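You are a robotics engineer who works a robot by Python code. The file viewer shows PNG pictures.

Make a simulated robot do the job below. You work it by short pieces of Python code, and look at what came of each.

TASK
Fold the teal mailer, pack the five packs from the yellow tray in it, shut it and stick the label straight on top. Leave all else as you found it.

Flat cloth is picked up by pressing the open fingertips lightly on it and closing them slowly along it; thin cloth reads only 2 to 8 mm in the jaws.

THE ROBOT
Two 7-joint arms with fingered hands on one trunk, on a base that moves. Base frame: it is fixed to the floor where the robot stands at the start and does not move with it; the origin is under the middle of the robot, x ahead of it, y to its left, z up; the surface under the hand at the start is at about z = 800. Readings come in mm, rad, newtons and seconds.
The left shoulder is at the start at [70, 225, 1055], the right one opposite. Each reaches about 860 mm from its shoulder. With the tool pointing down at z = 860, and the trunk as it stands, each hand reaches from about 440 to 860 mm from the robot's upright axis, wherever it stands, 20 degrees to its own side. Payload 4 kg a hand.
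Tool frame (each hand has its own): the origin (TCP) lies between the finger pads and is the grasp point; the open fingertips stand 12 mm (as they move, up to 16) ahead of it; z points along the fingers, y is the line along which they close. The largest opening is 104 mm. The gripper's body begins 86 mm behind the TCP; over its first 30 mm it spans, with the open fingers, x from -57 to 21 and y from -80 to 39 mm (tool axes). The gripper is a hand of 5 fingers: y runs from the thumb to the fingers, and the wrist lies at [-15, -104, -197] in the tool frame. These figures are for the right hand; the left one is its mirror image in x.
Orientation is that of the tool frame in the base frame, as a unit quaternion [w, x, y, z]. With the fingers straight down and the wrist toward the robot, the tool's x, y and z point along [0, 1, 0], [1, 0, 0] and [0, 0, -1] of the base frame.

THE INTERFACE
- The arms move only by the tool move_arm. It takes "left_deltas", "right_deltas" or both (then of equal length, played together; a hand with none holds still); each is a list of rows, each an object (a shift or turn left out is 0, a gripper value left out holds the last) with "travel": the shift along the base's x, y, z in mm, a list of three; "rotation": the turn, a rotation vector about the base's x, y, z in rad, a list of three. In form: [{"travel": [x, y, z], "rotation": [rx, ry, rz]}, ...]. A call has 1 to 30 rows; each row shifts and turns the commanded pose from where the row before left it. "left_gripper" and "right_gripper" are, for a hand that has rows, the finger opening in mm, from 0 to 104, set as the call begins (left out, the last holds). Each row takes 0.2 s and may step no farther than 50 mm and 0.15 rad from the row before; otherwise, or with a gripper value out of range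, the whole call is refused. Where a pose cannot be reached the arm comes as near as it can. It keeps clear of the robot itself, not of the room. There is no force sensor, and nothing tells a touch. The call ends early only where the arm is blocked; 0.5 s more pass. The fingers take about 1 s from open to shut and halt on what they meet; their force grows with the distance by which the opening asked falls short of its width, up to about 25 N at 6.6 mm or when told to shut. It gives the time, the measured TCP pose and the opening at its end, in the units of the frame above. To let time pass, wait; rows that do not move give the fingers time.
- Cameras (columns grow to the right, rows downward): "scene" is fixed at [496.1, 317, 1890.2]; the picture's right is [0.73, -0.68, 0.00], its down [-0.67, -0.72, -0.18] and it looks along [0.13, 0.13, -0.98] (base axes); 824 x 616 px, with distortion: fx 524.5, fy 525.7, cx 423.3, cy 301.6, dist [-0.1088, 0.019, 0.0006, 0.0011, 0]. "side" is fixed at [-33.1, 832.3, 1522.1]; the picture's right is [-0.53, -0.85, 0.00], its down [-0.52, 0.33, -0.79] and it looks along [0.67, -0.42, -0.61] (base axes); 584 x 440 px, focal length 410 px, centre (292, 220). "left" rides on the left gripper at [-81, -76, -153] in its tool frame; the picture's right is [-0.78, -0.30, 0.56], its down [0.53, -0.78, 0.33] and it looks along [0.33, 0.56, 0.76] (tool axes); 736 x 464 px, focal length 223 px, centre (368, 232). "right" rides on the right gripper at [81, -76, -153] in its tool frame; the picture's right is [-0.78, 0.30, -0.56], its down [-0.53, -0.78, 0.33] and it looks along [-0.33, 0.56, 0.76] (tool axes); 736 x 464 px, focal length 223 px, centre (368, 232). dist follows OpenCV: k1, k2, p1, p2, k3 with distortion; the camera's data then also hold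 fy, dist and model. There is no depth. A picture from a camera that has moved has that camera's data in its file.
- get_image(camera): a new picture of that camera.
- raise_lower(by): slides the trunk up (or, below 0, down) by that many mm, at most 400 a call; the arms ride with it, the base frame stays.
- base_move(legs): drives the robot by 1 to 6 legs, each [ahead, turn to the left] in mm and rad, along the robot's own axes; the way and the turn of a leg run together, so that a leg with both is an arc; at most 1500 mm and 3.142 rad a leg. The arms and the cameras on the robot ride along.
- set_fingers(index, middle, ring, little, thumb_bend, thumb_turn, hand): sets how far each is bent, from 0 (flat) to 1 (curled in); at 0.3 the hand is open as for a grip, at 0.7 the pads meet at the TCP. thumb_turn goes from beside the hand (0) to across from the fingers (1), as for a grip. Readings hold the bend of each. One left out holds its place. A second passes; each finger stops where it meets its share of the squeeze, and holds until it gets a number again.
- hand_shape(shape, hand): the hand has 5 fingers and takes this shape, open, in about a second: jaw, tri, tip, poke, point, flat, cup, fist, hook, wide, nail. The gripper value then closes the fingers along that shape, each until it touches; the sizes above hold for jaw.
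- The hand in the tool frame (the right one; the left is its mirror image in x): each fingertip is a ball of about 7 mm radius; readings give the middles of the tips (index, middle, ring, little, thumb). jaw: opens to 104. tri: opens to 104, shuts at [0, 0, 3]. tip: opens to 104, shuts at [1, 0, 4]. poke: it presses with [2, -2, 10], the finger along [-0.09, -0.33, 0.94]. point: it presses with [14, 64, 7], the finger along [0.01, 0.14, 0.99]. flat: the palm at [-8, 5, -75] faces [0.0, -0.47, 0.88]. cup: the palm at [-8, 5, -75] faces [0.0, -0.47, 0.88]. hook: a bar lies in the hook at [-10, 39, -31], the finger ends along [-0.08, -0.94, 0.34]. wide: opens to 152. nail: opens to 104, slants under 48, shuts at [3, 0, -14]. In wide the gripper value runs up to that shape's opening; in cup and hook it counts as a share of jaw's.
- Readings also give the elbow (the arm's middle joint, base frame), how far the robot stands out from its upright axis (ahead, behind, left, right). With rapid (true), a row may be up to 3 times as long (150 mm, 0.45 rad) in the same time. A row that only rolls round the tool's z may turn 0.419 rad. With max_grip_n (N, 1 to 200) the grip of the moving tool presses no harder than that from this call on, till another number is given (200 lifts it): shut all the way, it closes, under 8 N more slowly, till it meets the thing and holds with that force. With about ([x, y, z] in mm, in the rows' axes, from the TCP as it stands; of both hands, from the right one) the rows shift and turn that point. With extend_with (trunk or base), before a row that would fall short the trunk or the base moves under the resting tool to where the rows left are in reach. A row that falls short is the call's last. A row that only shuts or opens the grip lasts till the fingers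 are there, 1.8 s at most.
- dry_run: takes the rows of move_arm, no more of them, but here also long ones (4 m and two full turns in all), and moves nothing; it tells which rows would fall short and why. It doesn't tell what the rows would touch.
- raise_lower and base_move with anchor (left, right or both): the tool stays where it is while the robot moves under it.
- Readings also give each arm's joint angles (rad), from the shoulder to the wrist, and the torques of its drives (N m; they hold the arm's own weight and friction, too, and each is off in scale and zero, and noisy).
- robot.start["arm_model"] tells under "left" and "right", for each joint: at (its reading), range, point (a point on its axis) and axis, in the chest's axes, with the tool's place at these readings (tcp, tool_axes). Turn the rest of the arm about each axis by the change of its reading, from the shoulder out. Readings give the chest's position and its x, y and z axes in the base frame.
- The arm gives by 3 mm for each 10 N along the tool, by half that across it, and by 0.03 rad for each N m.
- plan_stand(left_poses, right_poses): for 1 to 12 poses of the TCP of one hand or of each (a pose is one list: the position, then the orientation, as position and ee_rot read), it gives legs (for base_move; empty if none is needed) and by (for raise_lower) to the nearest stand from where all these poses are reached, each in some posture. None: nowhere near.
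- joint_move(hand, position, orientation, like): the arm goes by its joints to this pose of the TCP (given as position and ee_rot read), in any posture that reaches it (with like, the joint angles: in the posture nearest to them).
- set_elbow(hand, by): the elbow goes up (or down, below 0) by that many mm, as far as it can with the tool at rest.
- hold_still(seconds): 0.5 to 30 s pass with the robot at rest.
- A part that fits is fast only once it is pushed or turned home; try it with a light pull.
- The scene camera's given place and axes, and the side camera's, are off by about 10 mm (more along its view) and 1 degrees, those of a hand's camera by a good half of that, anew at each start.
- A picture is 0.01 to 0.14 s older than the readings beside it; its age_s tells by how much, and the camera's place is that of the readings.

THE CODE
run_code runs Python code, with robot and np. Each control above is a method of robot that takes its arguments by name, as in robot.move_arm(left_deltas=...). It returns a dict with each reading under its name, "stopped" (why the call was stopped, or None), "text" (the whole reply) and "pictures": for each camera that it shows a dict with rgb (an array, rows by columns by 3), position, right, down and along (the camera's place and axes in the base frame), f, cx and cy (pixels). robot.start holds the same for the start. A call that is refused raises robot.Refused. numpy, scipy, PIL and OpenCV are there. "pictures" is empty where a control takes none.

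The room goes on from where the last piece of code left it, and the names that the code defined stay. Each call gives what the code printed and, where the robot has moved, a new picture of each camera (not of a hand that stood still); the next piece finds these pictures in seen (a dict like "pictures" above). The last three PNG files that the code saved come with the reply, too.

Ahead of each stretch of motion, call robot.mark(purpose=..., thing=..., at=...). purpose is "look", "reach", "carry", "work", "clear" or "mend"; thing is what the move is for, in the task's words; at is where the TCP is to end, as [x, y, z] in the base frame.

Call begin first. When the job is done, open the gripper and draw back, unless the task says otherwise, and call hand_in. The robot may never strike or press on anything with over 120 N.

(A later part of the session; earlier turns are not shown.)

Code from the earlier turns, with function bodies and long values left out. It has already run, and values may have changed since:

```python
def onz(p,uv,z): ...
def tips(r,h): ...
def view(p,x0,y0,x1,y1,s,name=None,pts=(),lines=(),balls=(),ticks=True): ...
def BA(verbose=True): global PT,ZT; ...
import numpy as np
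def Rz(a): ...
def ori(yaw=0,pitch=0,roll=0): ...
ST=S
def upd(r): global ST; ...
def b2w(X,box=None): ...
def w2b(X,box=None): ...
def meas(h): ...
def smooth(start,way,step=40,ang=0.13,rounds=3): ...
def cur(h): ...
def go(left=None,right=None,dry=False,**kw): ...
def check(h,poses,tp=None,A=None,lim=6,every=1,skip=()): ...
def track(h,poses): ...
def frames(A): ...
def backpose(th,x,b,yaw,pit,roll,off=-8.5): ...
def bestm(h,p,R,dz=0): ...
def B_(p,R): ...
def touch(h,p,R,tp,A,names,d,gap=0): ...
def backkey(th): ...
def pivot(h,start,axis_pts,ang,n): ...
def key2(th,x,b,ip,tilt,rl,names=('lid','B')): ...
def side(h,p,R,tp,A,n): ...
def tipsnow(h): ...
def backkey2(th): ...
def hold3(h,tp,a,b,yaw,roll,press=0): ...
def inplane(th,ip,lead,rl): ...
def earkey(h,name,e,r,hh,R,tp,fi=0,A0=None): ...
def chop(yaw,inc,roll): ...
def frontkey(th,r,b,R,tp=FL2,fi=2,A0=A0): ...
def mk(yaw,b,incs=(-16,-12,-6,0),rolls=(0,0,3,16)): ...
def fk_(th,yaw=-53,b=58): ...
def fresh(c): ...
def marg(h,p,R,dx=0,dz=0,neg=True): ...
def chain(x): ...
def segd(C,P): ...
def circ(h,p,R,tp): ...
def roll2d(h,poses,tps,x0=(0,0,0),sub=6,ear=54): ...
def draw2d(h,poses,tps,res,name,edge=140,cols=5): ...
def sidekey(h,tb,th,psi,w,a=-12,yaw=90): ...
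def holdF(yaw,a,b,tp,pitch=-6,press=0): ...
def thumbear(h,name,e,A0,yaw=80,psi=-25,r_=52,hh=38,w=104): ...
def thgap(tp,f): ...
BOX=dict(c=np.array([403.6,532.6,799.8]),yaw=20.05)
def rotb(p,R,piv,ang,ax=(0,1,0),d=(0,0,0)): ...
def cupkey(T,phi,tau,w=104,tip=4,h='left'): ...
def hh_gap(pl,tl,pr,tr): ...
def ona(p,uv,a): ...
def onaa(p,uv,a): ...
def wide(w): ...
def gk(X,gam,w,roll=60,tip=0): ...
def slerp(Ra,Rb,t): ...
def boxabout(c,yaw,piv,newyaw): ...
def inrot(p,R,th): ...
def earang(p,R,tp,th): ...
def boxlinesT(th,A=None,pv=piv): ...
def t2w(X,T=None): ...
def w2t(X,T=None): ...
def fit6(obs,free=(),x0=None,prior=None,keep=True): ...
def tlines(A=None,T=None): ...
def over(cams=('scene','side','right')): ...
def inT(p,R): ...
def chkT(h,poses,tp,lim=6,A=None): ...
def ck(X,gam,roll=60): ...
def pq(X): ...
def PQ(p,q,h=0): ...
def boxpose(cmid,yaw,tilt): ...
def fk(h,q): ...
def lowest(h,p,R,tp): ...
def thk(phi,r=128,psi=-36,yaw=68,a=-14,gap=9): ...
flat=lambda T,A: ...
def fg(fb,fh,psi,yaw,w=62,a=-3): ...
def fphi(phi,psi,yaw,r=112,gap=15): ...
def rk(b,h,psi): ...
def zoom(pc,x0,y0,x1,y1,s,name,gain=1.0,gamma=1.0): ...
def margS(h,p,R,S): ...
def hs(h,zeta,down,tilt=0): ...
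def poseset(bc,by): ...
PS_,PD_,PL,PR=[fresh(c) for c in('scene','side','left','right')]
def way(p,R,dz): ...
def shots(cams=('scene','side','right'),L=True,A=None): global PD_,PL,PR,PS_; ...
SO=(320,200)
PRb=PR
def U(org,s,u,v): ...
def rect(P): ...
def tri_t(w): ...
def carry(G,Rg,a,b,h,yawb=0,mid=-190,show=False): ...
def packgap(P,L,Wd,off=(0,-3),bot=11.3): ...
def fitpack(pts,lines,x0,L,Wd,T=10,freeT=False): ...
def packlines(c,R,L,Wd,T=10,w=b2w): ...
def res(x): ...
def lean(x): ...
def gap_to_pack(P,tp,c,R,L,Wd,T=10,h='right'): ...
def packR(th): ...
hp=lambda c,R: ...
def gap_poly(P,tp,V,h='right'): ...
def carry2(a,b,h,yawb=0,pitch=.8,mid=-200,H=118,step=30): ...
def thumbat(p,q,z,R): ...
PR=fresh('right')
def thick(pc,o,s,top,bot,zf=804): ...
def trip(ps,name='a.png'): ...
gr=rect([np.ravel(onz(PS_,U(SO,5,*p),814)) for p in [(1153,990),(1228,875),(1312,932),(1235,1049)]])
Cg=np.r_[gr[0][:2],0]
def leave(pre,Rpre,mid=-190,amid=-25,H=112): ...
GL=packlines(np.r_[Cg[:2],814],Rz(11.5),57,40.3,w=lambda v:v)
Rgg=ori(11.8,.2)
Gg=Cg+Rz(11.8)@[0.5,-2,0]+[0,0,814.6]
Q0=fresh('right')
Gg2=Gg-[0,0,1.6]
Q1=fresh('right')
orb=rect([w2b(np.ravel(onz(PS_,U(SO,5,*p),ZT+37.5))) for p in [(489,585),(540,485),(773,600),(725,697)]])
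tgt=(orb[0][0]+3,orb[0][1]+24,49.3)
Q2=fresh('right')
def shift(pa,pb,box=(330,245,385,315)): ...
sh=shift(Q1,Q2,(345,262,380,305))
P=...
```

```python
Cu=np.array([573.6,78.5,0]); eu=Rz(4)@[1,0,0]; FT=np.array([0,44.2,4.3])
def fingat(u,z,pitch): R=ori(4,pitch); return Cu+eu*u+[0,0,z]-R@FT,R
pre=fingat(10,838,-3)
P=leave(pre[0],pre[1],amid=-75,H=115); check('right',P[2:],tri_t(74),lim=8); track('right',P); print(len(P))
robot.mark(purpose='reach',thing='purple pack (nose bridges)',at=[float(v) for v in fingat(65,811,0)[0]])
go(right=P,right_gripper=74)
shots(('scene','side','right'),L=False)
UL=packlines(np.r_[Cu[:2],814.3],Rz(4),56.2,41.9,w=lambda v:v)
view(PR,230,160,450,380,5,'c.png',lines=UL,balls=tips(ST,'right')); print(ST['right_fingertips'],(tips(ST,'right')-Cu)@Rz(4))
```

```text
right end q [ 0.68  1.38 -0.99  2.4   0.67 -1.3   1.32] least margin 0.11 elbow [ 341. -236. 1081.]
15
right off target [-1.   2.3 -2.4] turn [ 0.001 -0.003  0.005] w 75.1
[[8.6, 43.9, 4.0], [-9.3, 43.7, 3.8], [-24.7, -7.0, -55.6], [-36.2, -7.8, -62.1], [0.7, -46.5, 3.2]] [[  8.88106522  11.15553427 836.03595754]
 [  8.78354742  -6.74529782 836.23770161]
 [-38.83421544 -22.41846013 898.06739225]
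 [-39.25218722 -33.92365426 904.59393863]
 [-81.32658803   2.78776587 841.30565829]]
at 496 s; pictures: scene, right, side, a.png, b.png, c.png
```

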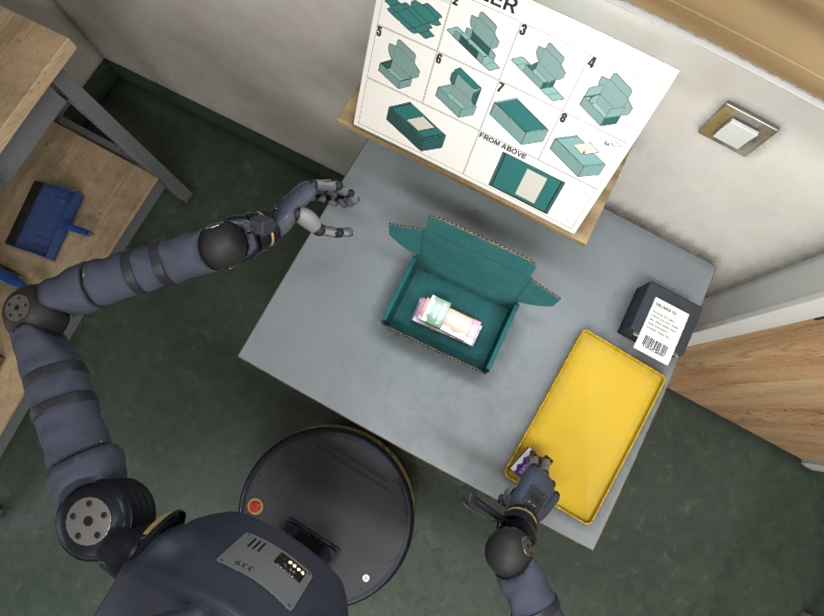

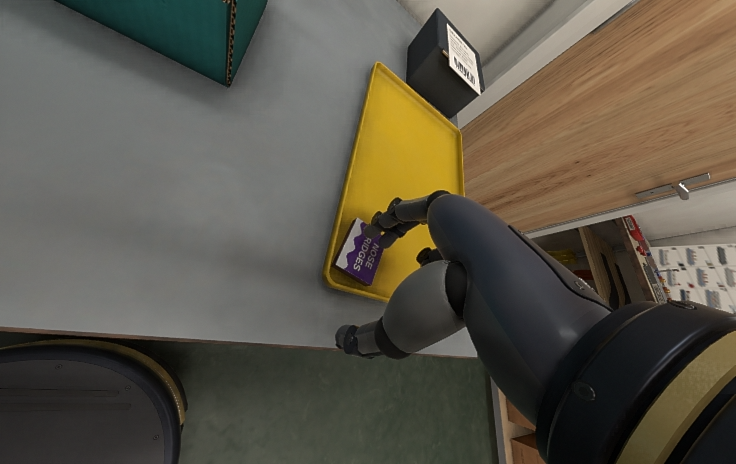

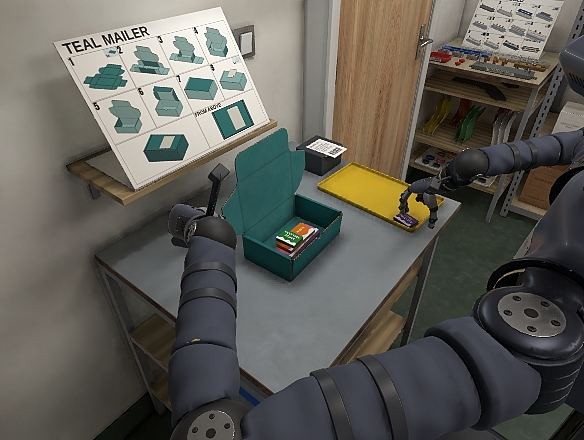

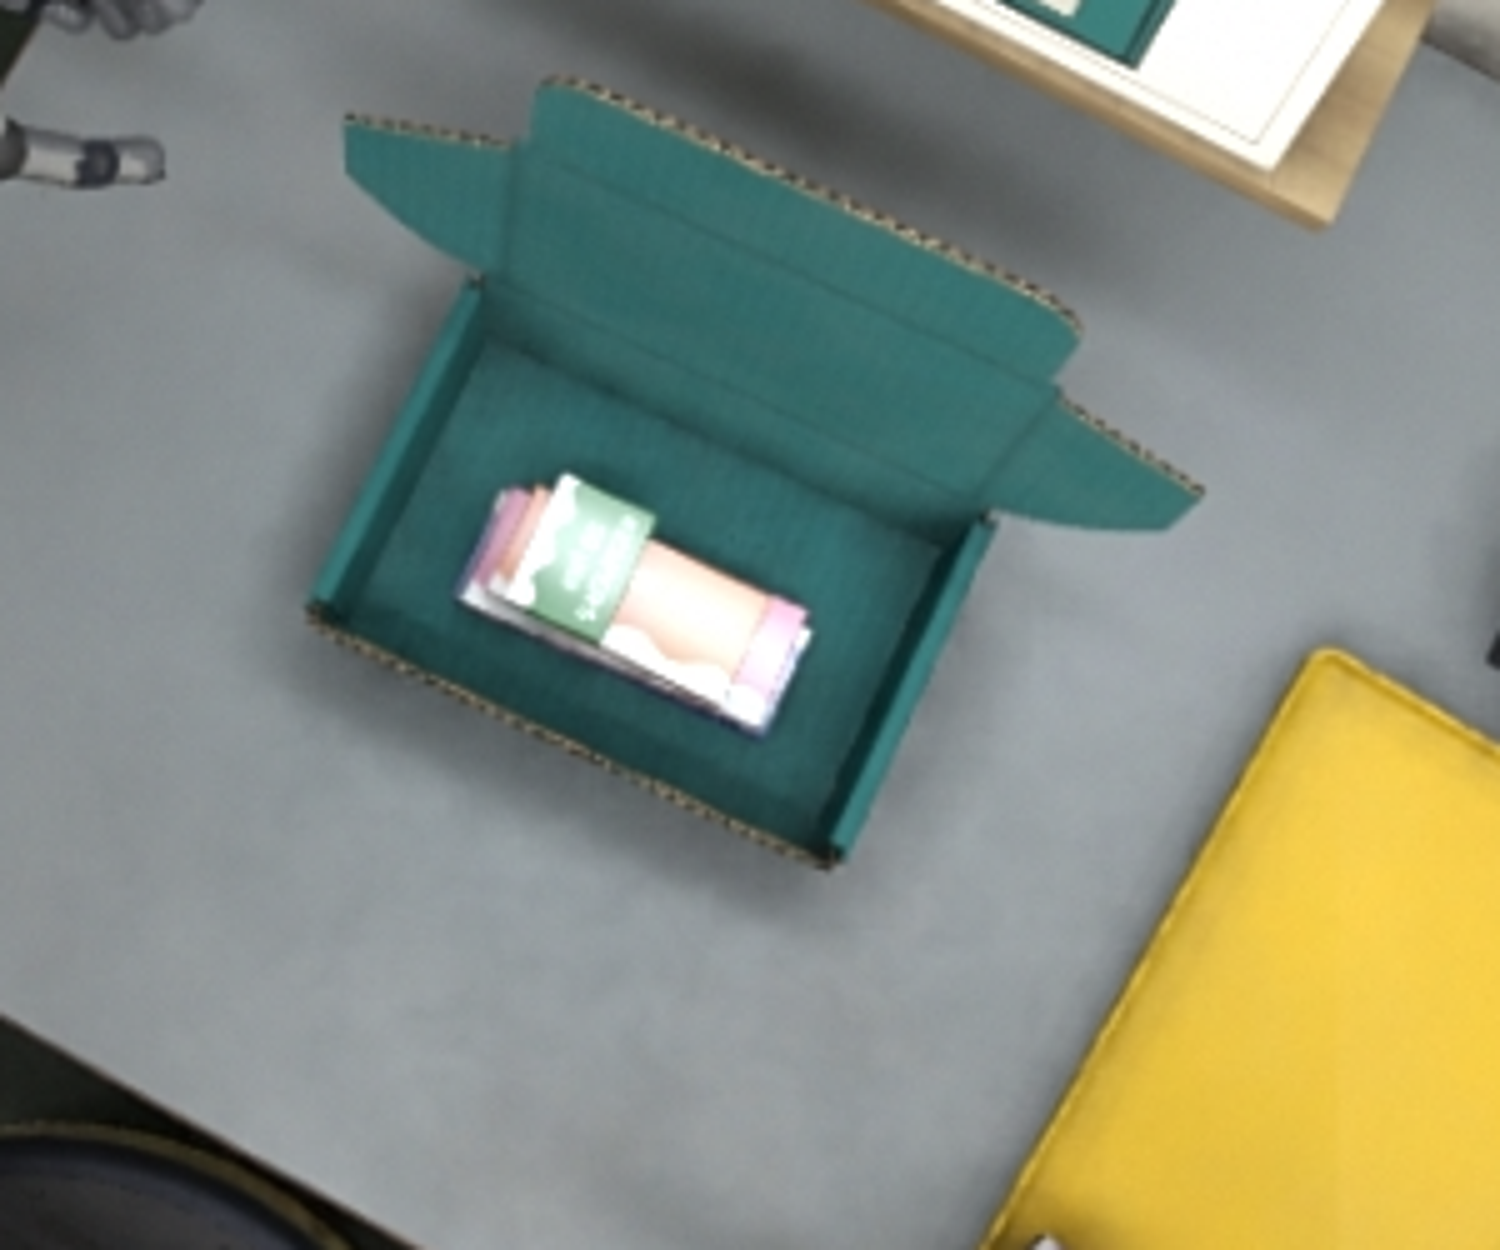

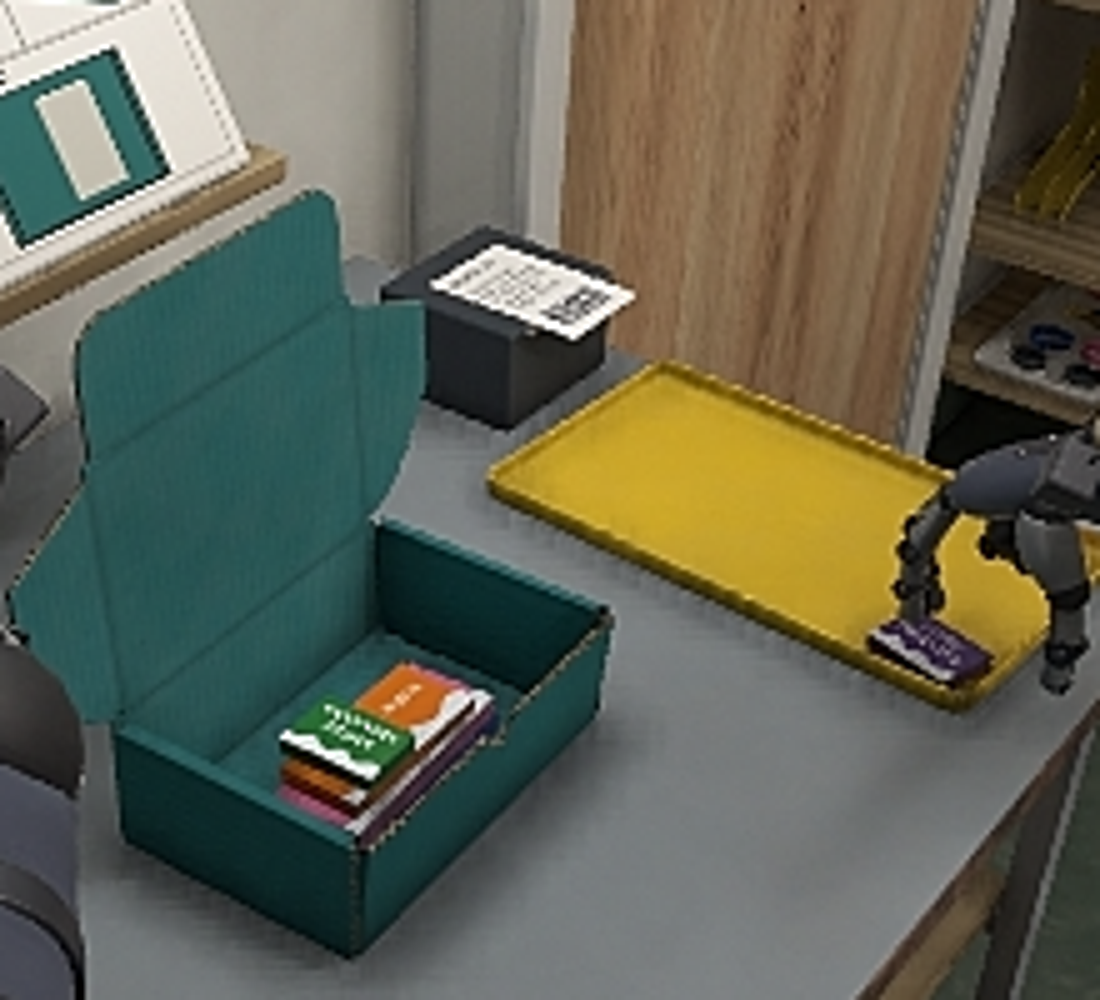

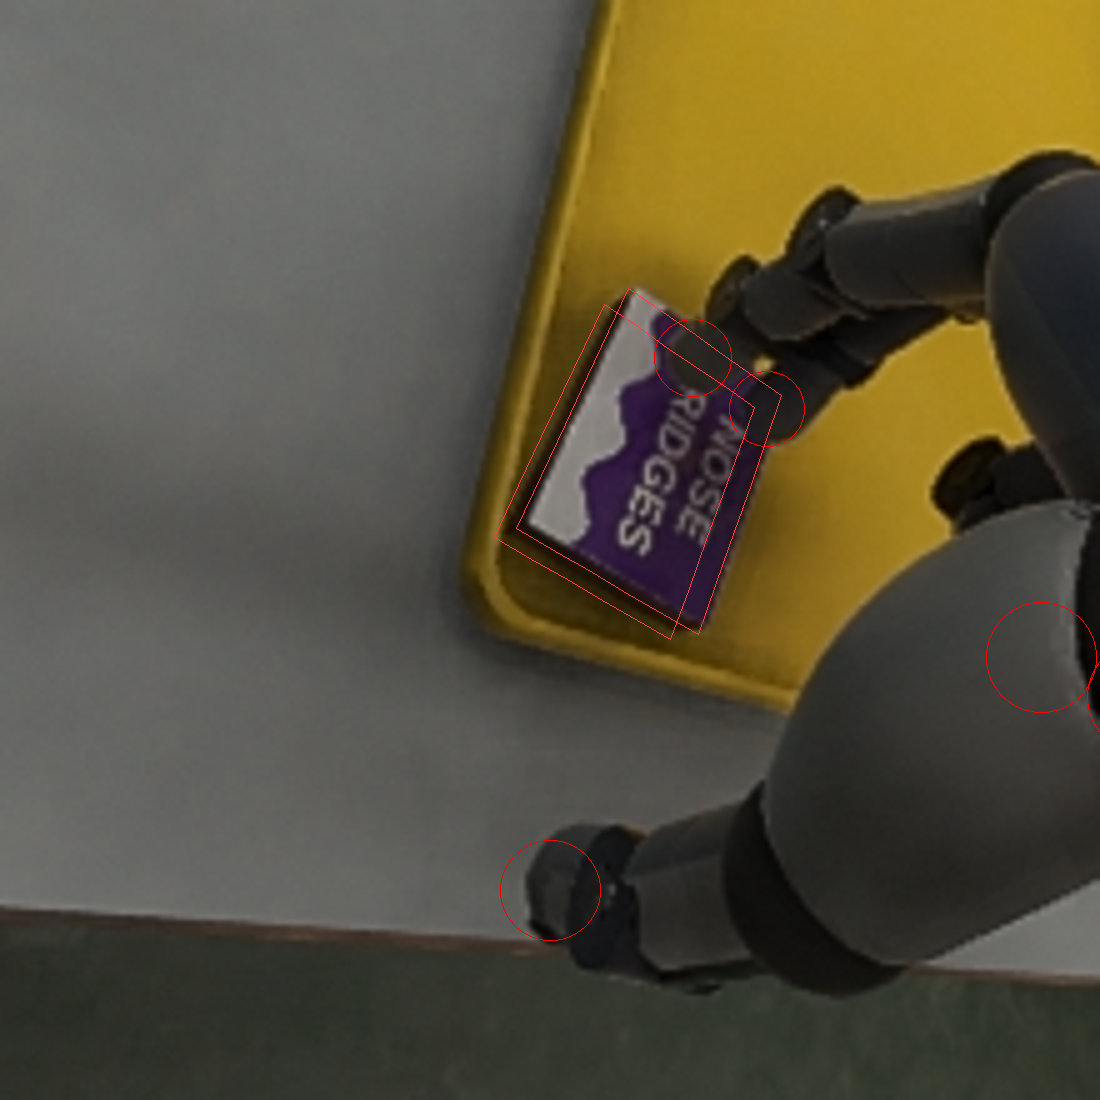

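```python
Cu=Cu+Rz(4)@[1,-2.5,0]
P=[fingat(*v) for v in ((10,829,-3),(10,823,-3),(10,821,-3),(16,821,-3),(23,821,-3),(29,821,-3),(30,825,-3),(42,828,-2),(58,827,-.7),(67,823,.2))]
go(right=P)
PR=fresh('right'); view(PR,230,160,450,380,5,'c.png',lines=UL,balls=tips(ST,'right')); print(((tips(ST,'right')-Cu)@Rz(4)).round(1),ST['right_joint torques'])
```

```text
right off target [-0.7  1.6 -1.5] turn [-0.006 -0.002  0.002] w 75.5
[[ 6.610e+01  1.040e+01  8.218e+02]
 [ 6.660e+01 -7.700e+00  8.218e+02]
 [ 1.500e+01 -2.270e+01  8.813e+02]
 [ 1.410e+01 -3.420e+01  8.879e+02]
 [-2.380e+01  8.000e-01  8.222e+02]] [7.13, 11.21, 8.55, 5.17, -0.83, 0.04, 0.12]
at 499 s; pictures: scene, right, side, c.png
```

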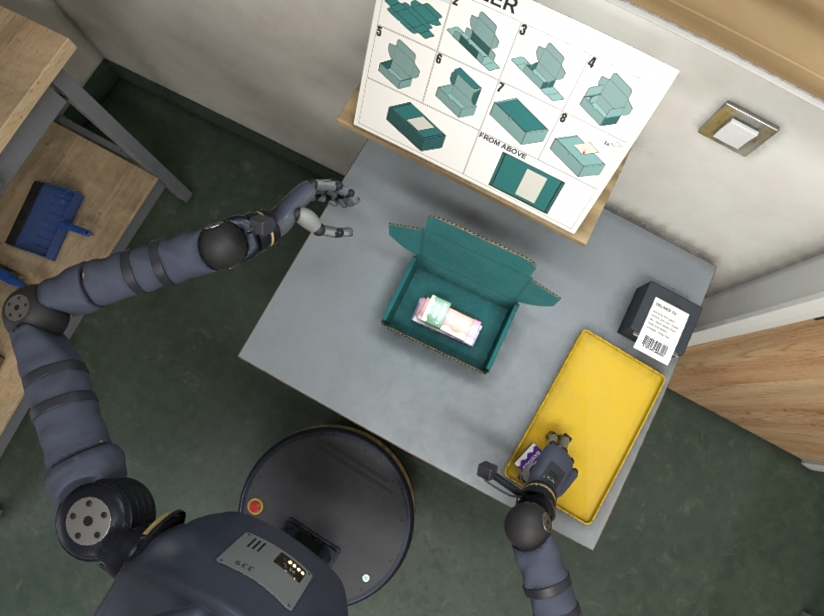

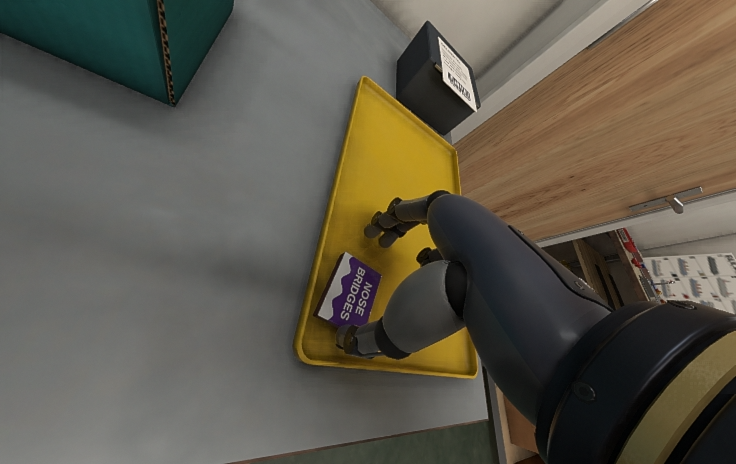

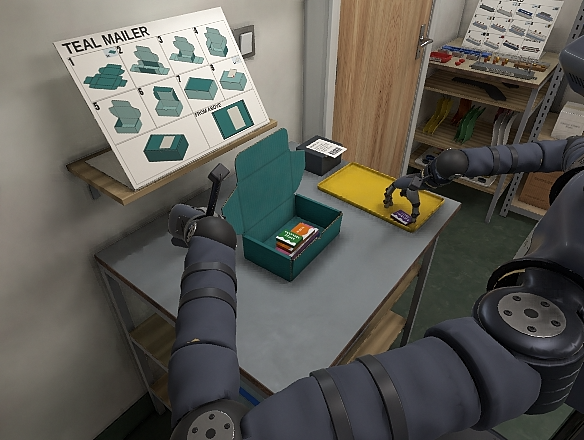

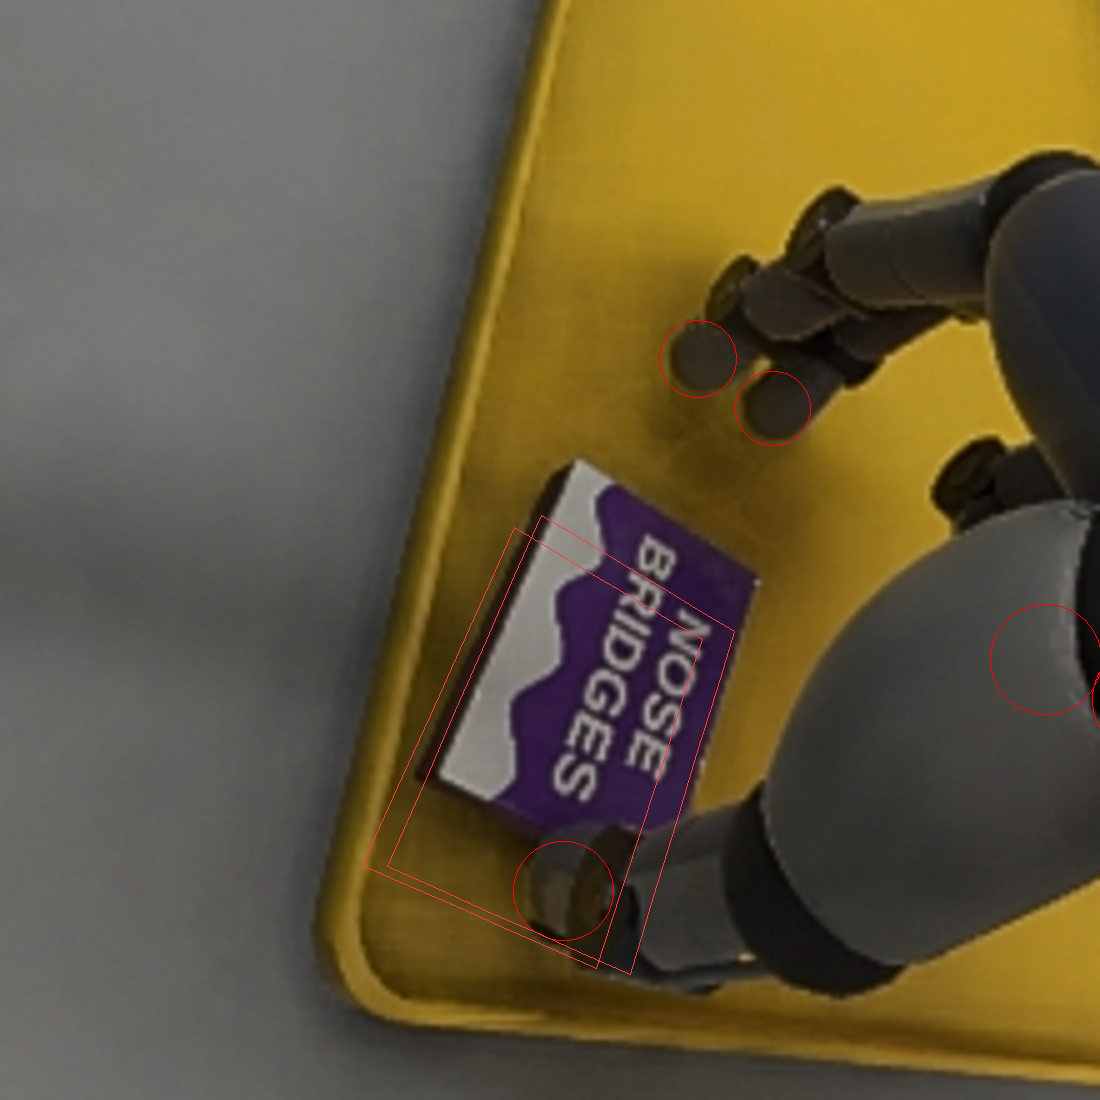

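```python
o_=(230,160)
uv=lambda p,z:((np.ravel(onz(PR,U(o_,5,*p),z))-Cu)@Rz(4))[:2].round(1)
NLp,FLp,FRp=[uv(p,814.3) for p in ((437,778),(577,458),(762,582))]; print(NLp,FLp,FRp,uv((530,827),814.3),'rim',[uv(p,813) for p in((450,1005),(560,1017),(700,1030))])
near=NLp[0]+(FRp[0]-FLp[0])/2; cen=(NLp[1]+FRp[1])/2; print(near,cen)
ut=near-7-3.5; du=ut-(-23.8); dv=cen-0.8-1.0; print(du,dv)
Cu2=Cu+Rz(4)@[0,dv,0]
def fingat(u,z,pitch): R=ori(4,pitch); return Cu2+eu*u+[0,0,z]-R@FT,R
if -8<du<5:
    go(right=[fingat(67+du,z,.2) for z in (820,814,811)])
    print(((tips(ST,'right')-Cu)@Rz(4)).round(1)[[0,1,4]],ST['right_joint torques'])
    PR=fresh('right'); view(PR,230,160,450,380,5,'c.png',balls=tips(ST,'right'))
```

```text
[-16.1  22.4] [39.7 22.1] [ 38.5 -20.5] [-16.5   5.9] rim [array([-41.1,   7.1]), array([-37.4,  -9.7]), array([-31.8, -33.6])]
-16.700000000000003 0.9499999999999993
-3.400000000000002 -0.8500000000000008
right off target [1.3 0.4 0.1] turn [-0.003 -0.005  0.004] w 75.4
[[ 64.6   8.2 811.5]
 [ 64.8  -8.5 811.8]
 [-25.2  -1.5 811.6]] [6.04, 9.89, 6.78, 4.8, -0.52, -0.06, 0.11]
at 500 s; pictures: scene, right, side, c.png
```

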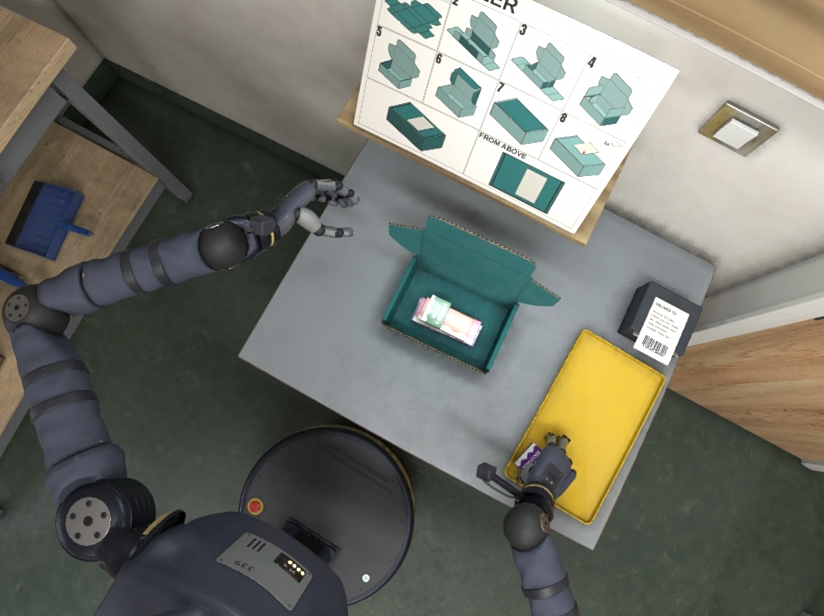

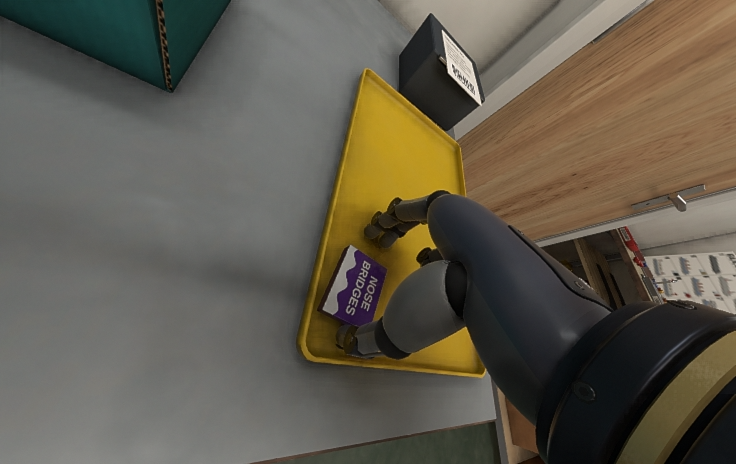

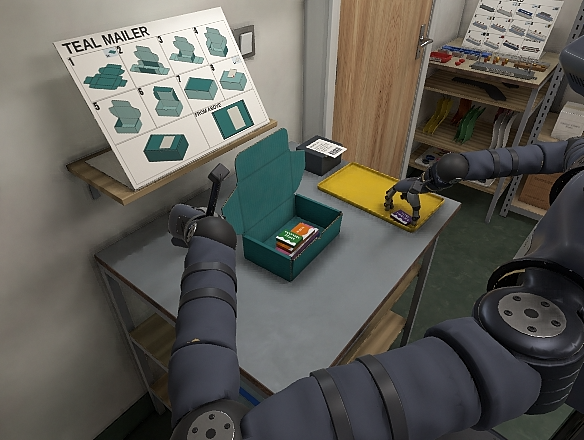

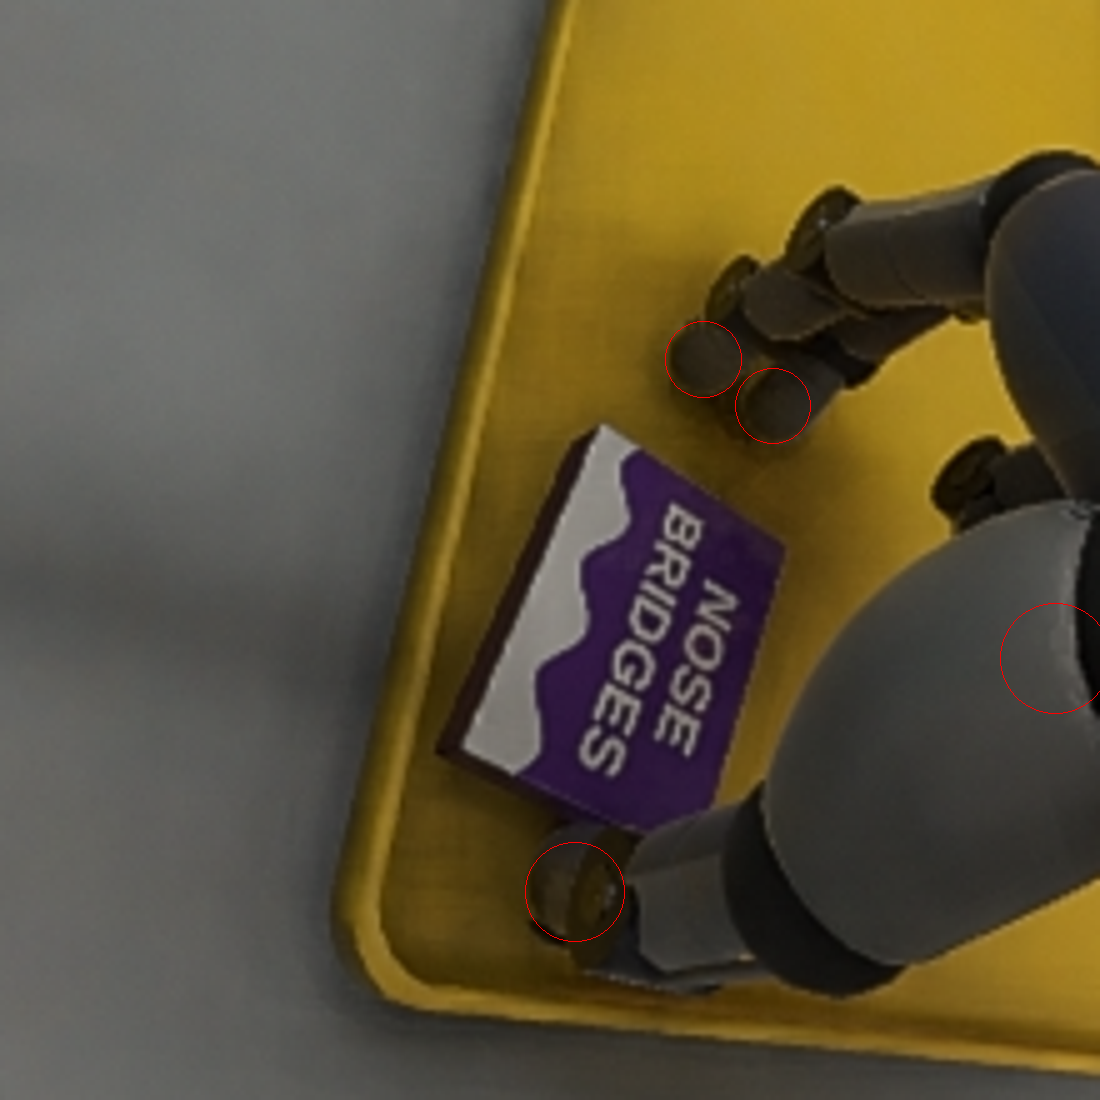

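```python
Gu=fingat(67+du,811.4,.2)
go(right=[Gu,Gu],right_gripper=0,max_grip_n=6)
print(ST['time'],ST['right_gripper_width'],ST['right_fingertips'])
if ST['right_gripper_width']>60: upd(robot.hold_still(seconds=.7)); print(ST['time'],ST['right_gripper_width'],ST['right_fingertips'])
Gu2=(Gu[0]-[0,0,1.8],Gu[1])
go(right=[Gu2]*2); upd(robot.hold_still(seconds=1.5))
print(ST['time'],ST['right_gripper_width'],ST['right_fingertips'],tips(ST,'right').round(1)[[0,1,4]],ST['right_joint torques'])
Q3=fresh('right'); trip((Q1,Q3))
```

```text
right off target [ 0.9  0.7 -0.2] turn [-0.004 -0.004  0.004] w 58.7
500.5 58.7 [[8.7, 34.5, 4.9], [-8.6, 35.1, 5.0], [-24.7, -7.0, -55.6], [-36.2, -7.8, -62.1], [0.2, -38.9, 2.8]]
right off target [1.1 0.5 1.6] turn [-0.004 -0.004  0.004] w 51.1
502.9 51.2 [[8.6, 31.1, 3.4], [-8.9, 30.8, 2.9], [-25.2, -5.4, -65.0], [-37.3, -5.5, -71.4], [-1.2, -35.7, 3.3]] [[625.9  87.9 812.1]
 [626.9  70.4 812.7]
 [560.   73.3 812.2]] [5.71, 9.86, 6.2, 3.98, -0.6, -0.09, 0.08]
at 503 s; pictures: scene, right, side, a.png
```

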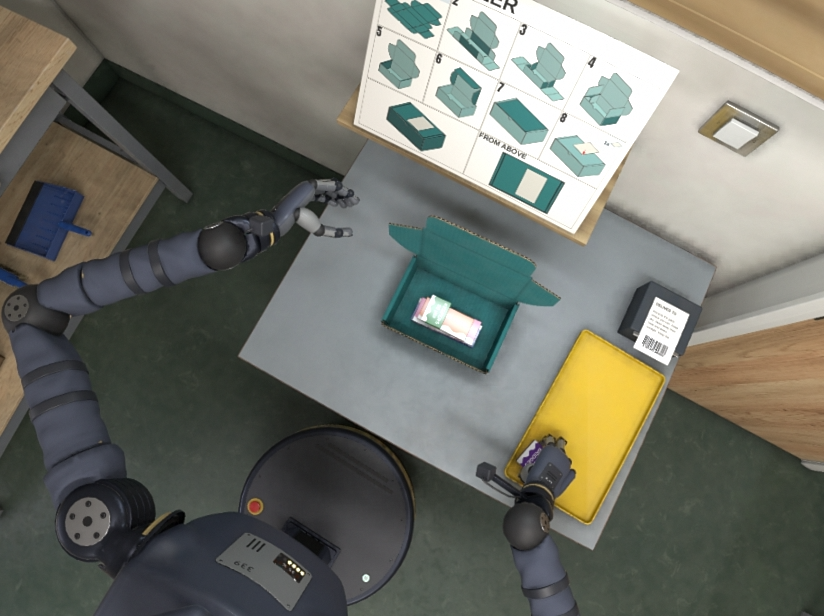

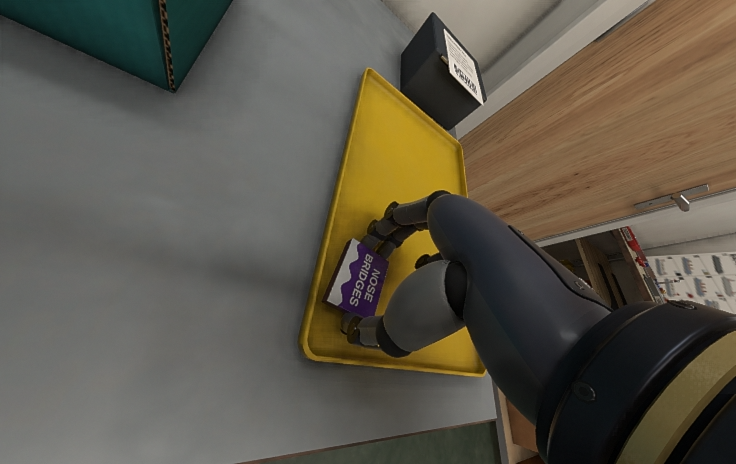

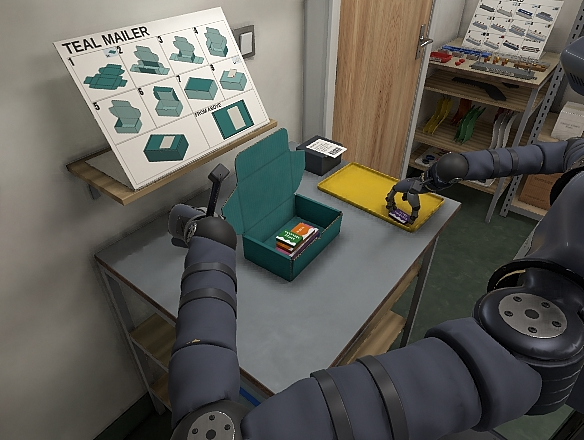

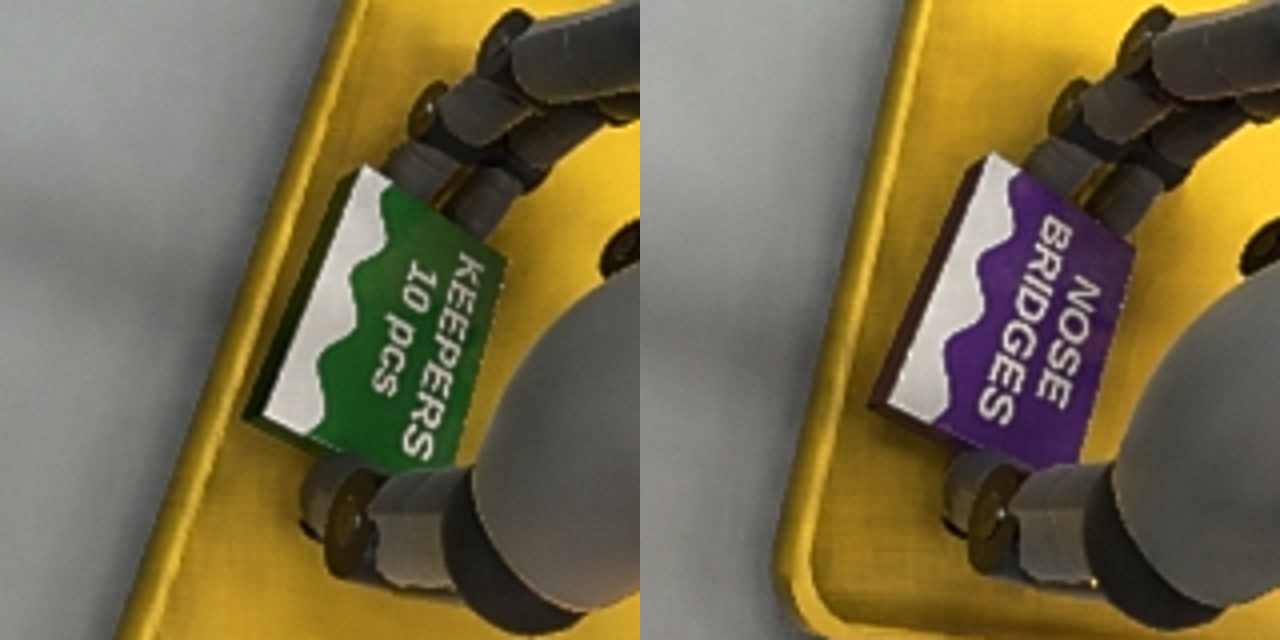

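```python
gb=rect([w2b(np.ravel(onz(PS_,U(SO,5,*p),ZT+47.5))) for p in [(506,594),(565,472),(657,514),(599,643)]]); print(gb)
tgt2=(tgt[0]-1,tgt[1]-49,49.6); print(tgt2)
robot.mark(purpose='carry',thing='purple pack (nose bridges)',at=[float(v) for v in b2w(np.array(tgt2))])
go(right=[(Gu2[0]+[0,0,z],Gu2[1]) for z in (3,7,14,25)])
Q4=fresh('right'); sh=shift(Q3,Q4,(343,260,378,303)); print(sh)
if abs(sh[0])<=1 and abs(sh[1])<=1 and ST['right_gripper_width']>45:
    P=carry2(*tgt2,pitch=.2); check('right',P,tri_t(57),lim=10); track('right',P); print(len(P),packgap(P,42,57))
    go(right=P); print(ST['right_gripper_width'],B_(*meas('right'))[0],ST['right_joint torques'])
shots(('scene','side','right'),L=False)
```

```text
(array([-6.1, 29.4, 47.5]), np.float64(55.8), np.float64(41.0), np.float64(0.1), np.float64(88.6))
(np.float64(-7.199999999999999), np.float64(-19.3), 49.6)
right off target [-0.8  1.1 -0.5] turn [-0.003 -0.002  0.005] w 51.1
(np.int64(0), np.int64(0), 0.96)
right end q [ 1.07  0.4  -1.17  1.62  0.58 -1.39  0.97] least margin 0.22 elbow [491.  28. 995.]
19 (30.68084931214813, 'oR')
right off target [ 1.   1.3 -2.3] turn [ 0.001 -0.001 -0.002] w 51.1
51.1 [ -5.80057935 -18.43002566  47.3010554 ] [13.73, 0.49, 7.74, 6.31, -0.71, 0.1, 0.12]
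at 508 s; pictures: scene, right, side, a.png, b.png, c.png
```

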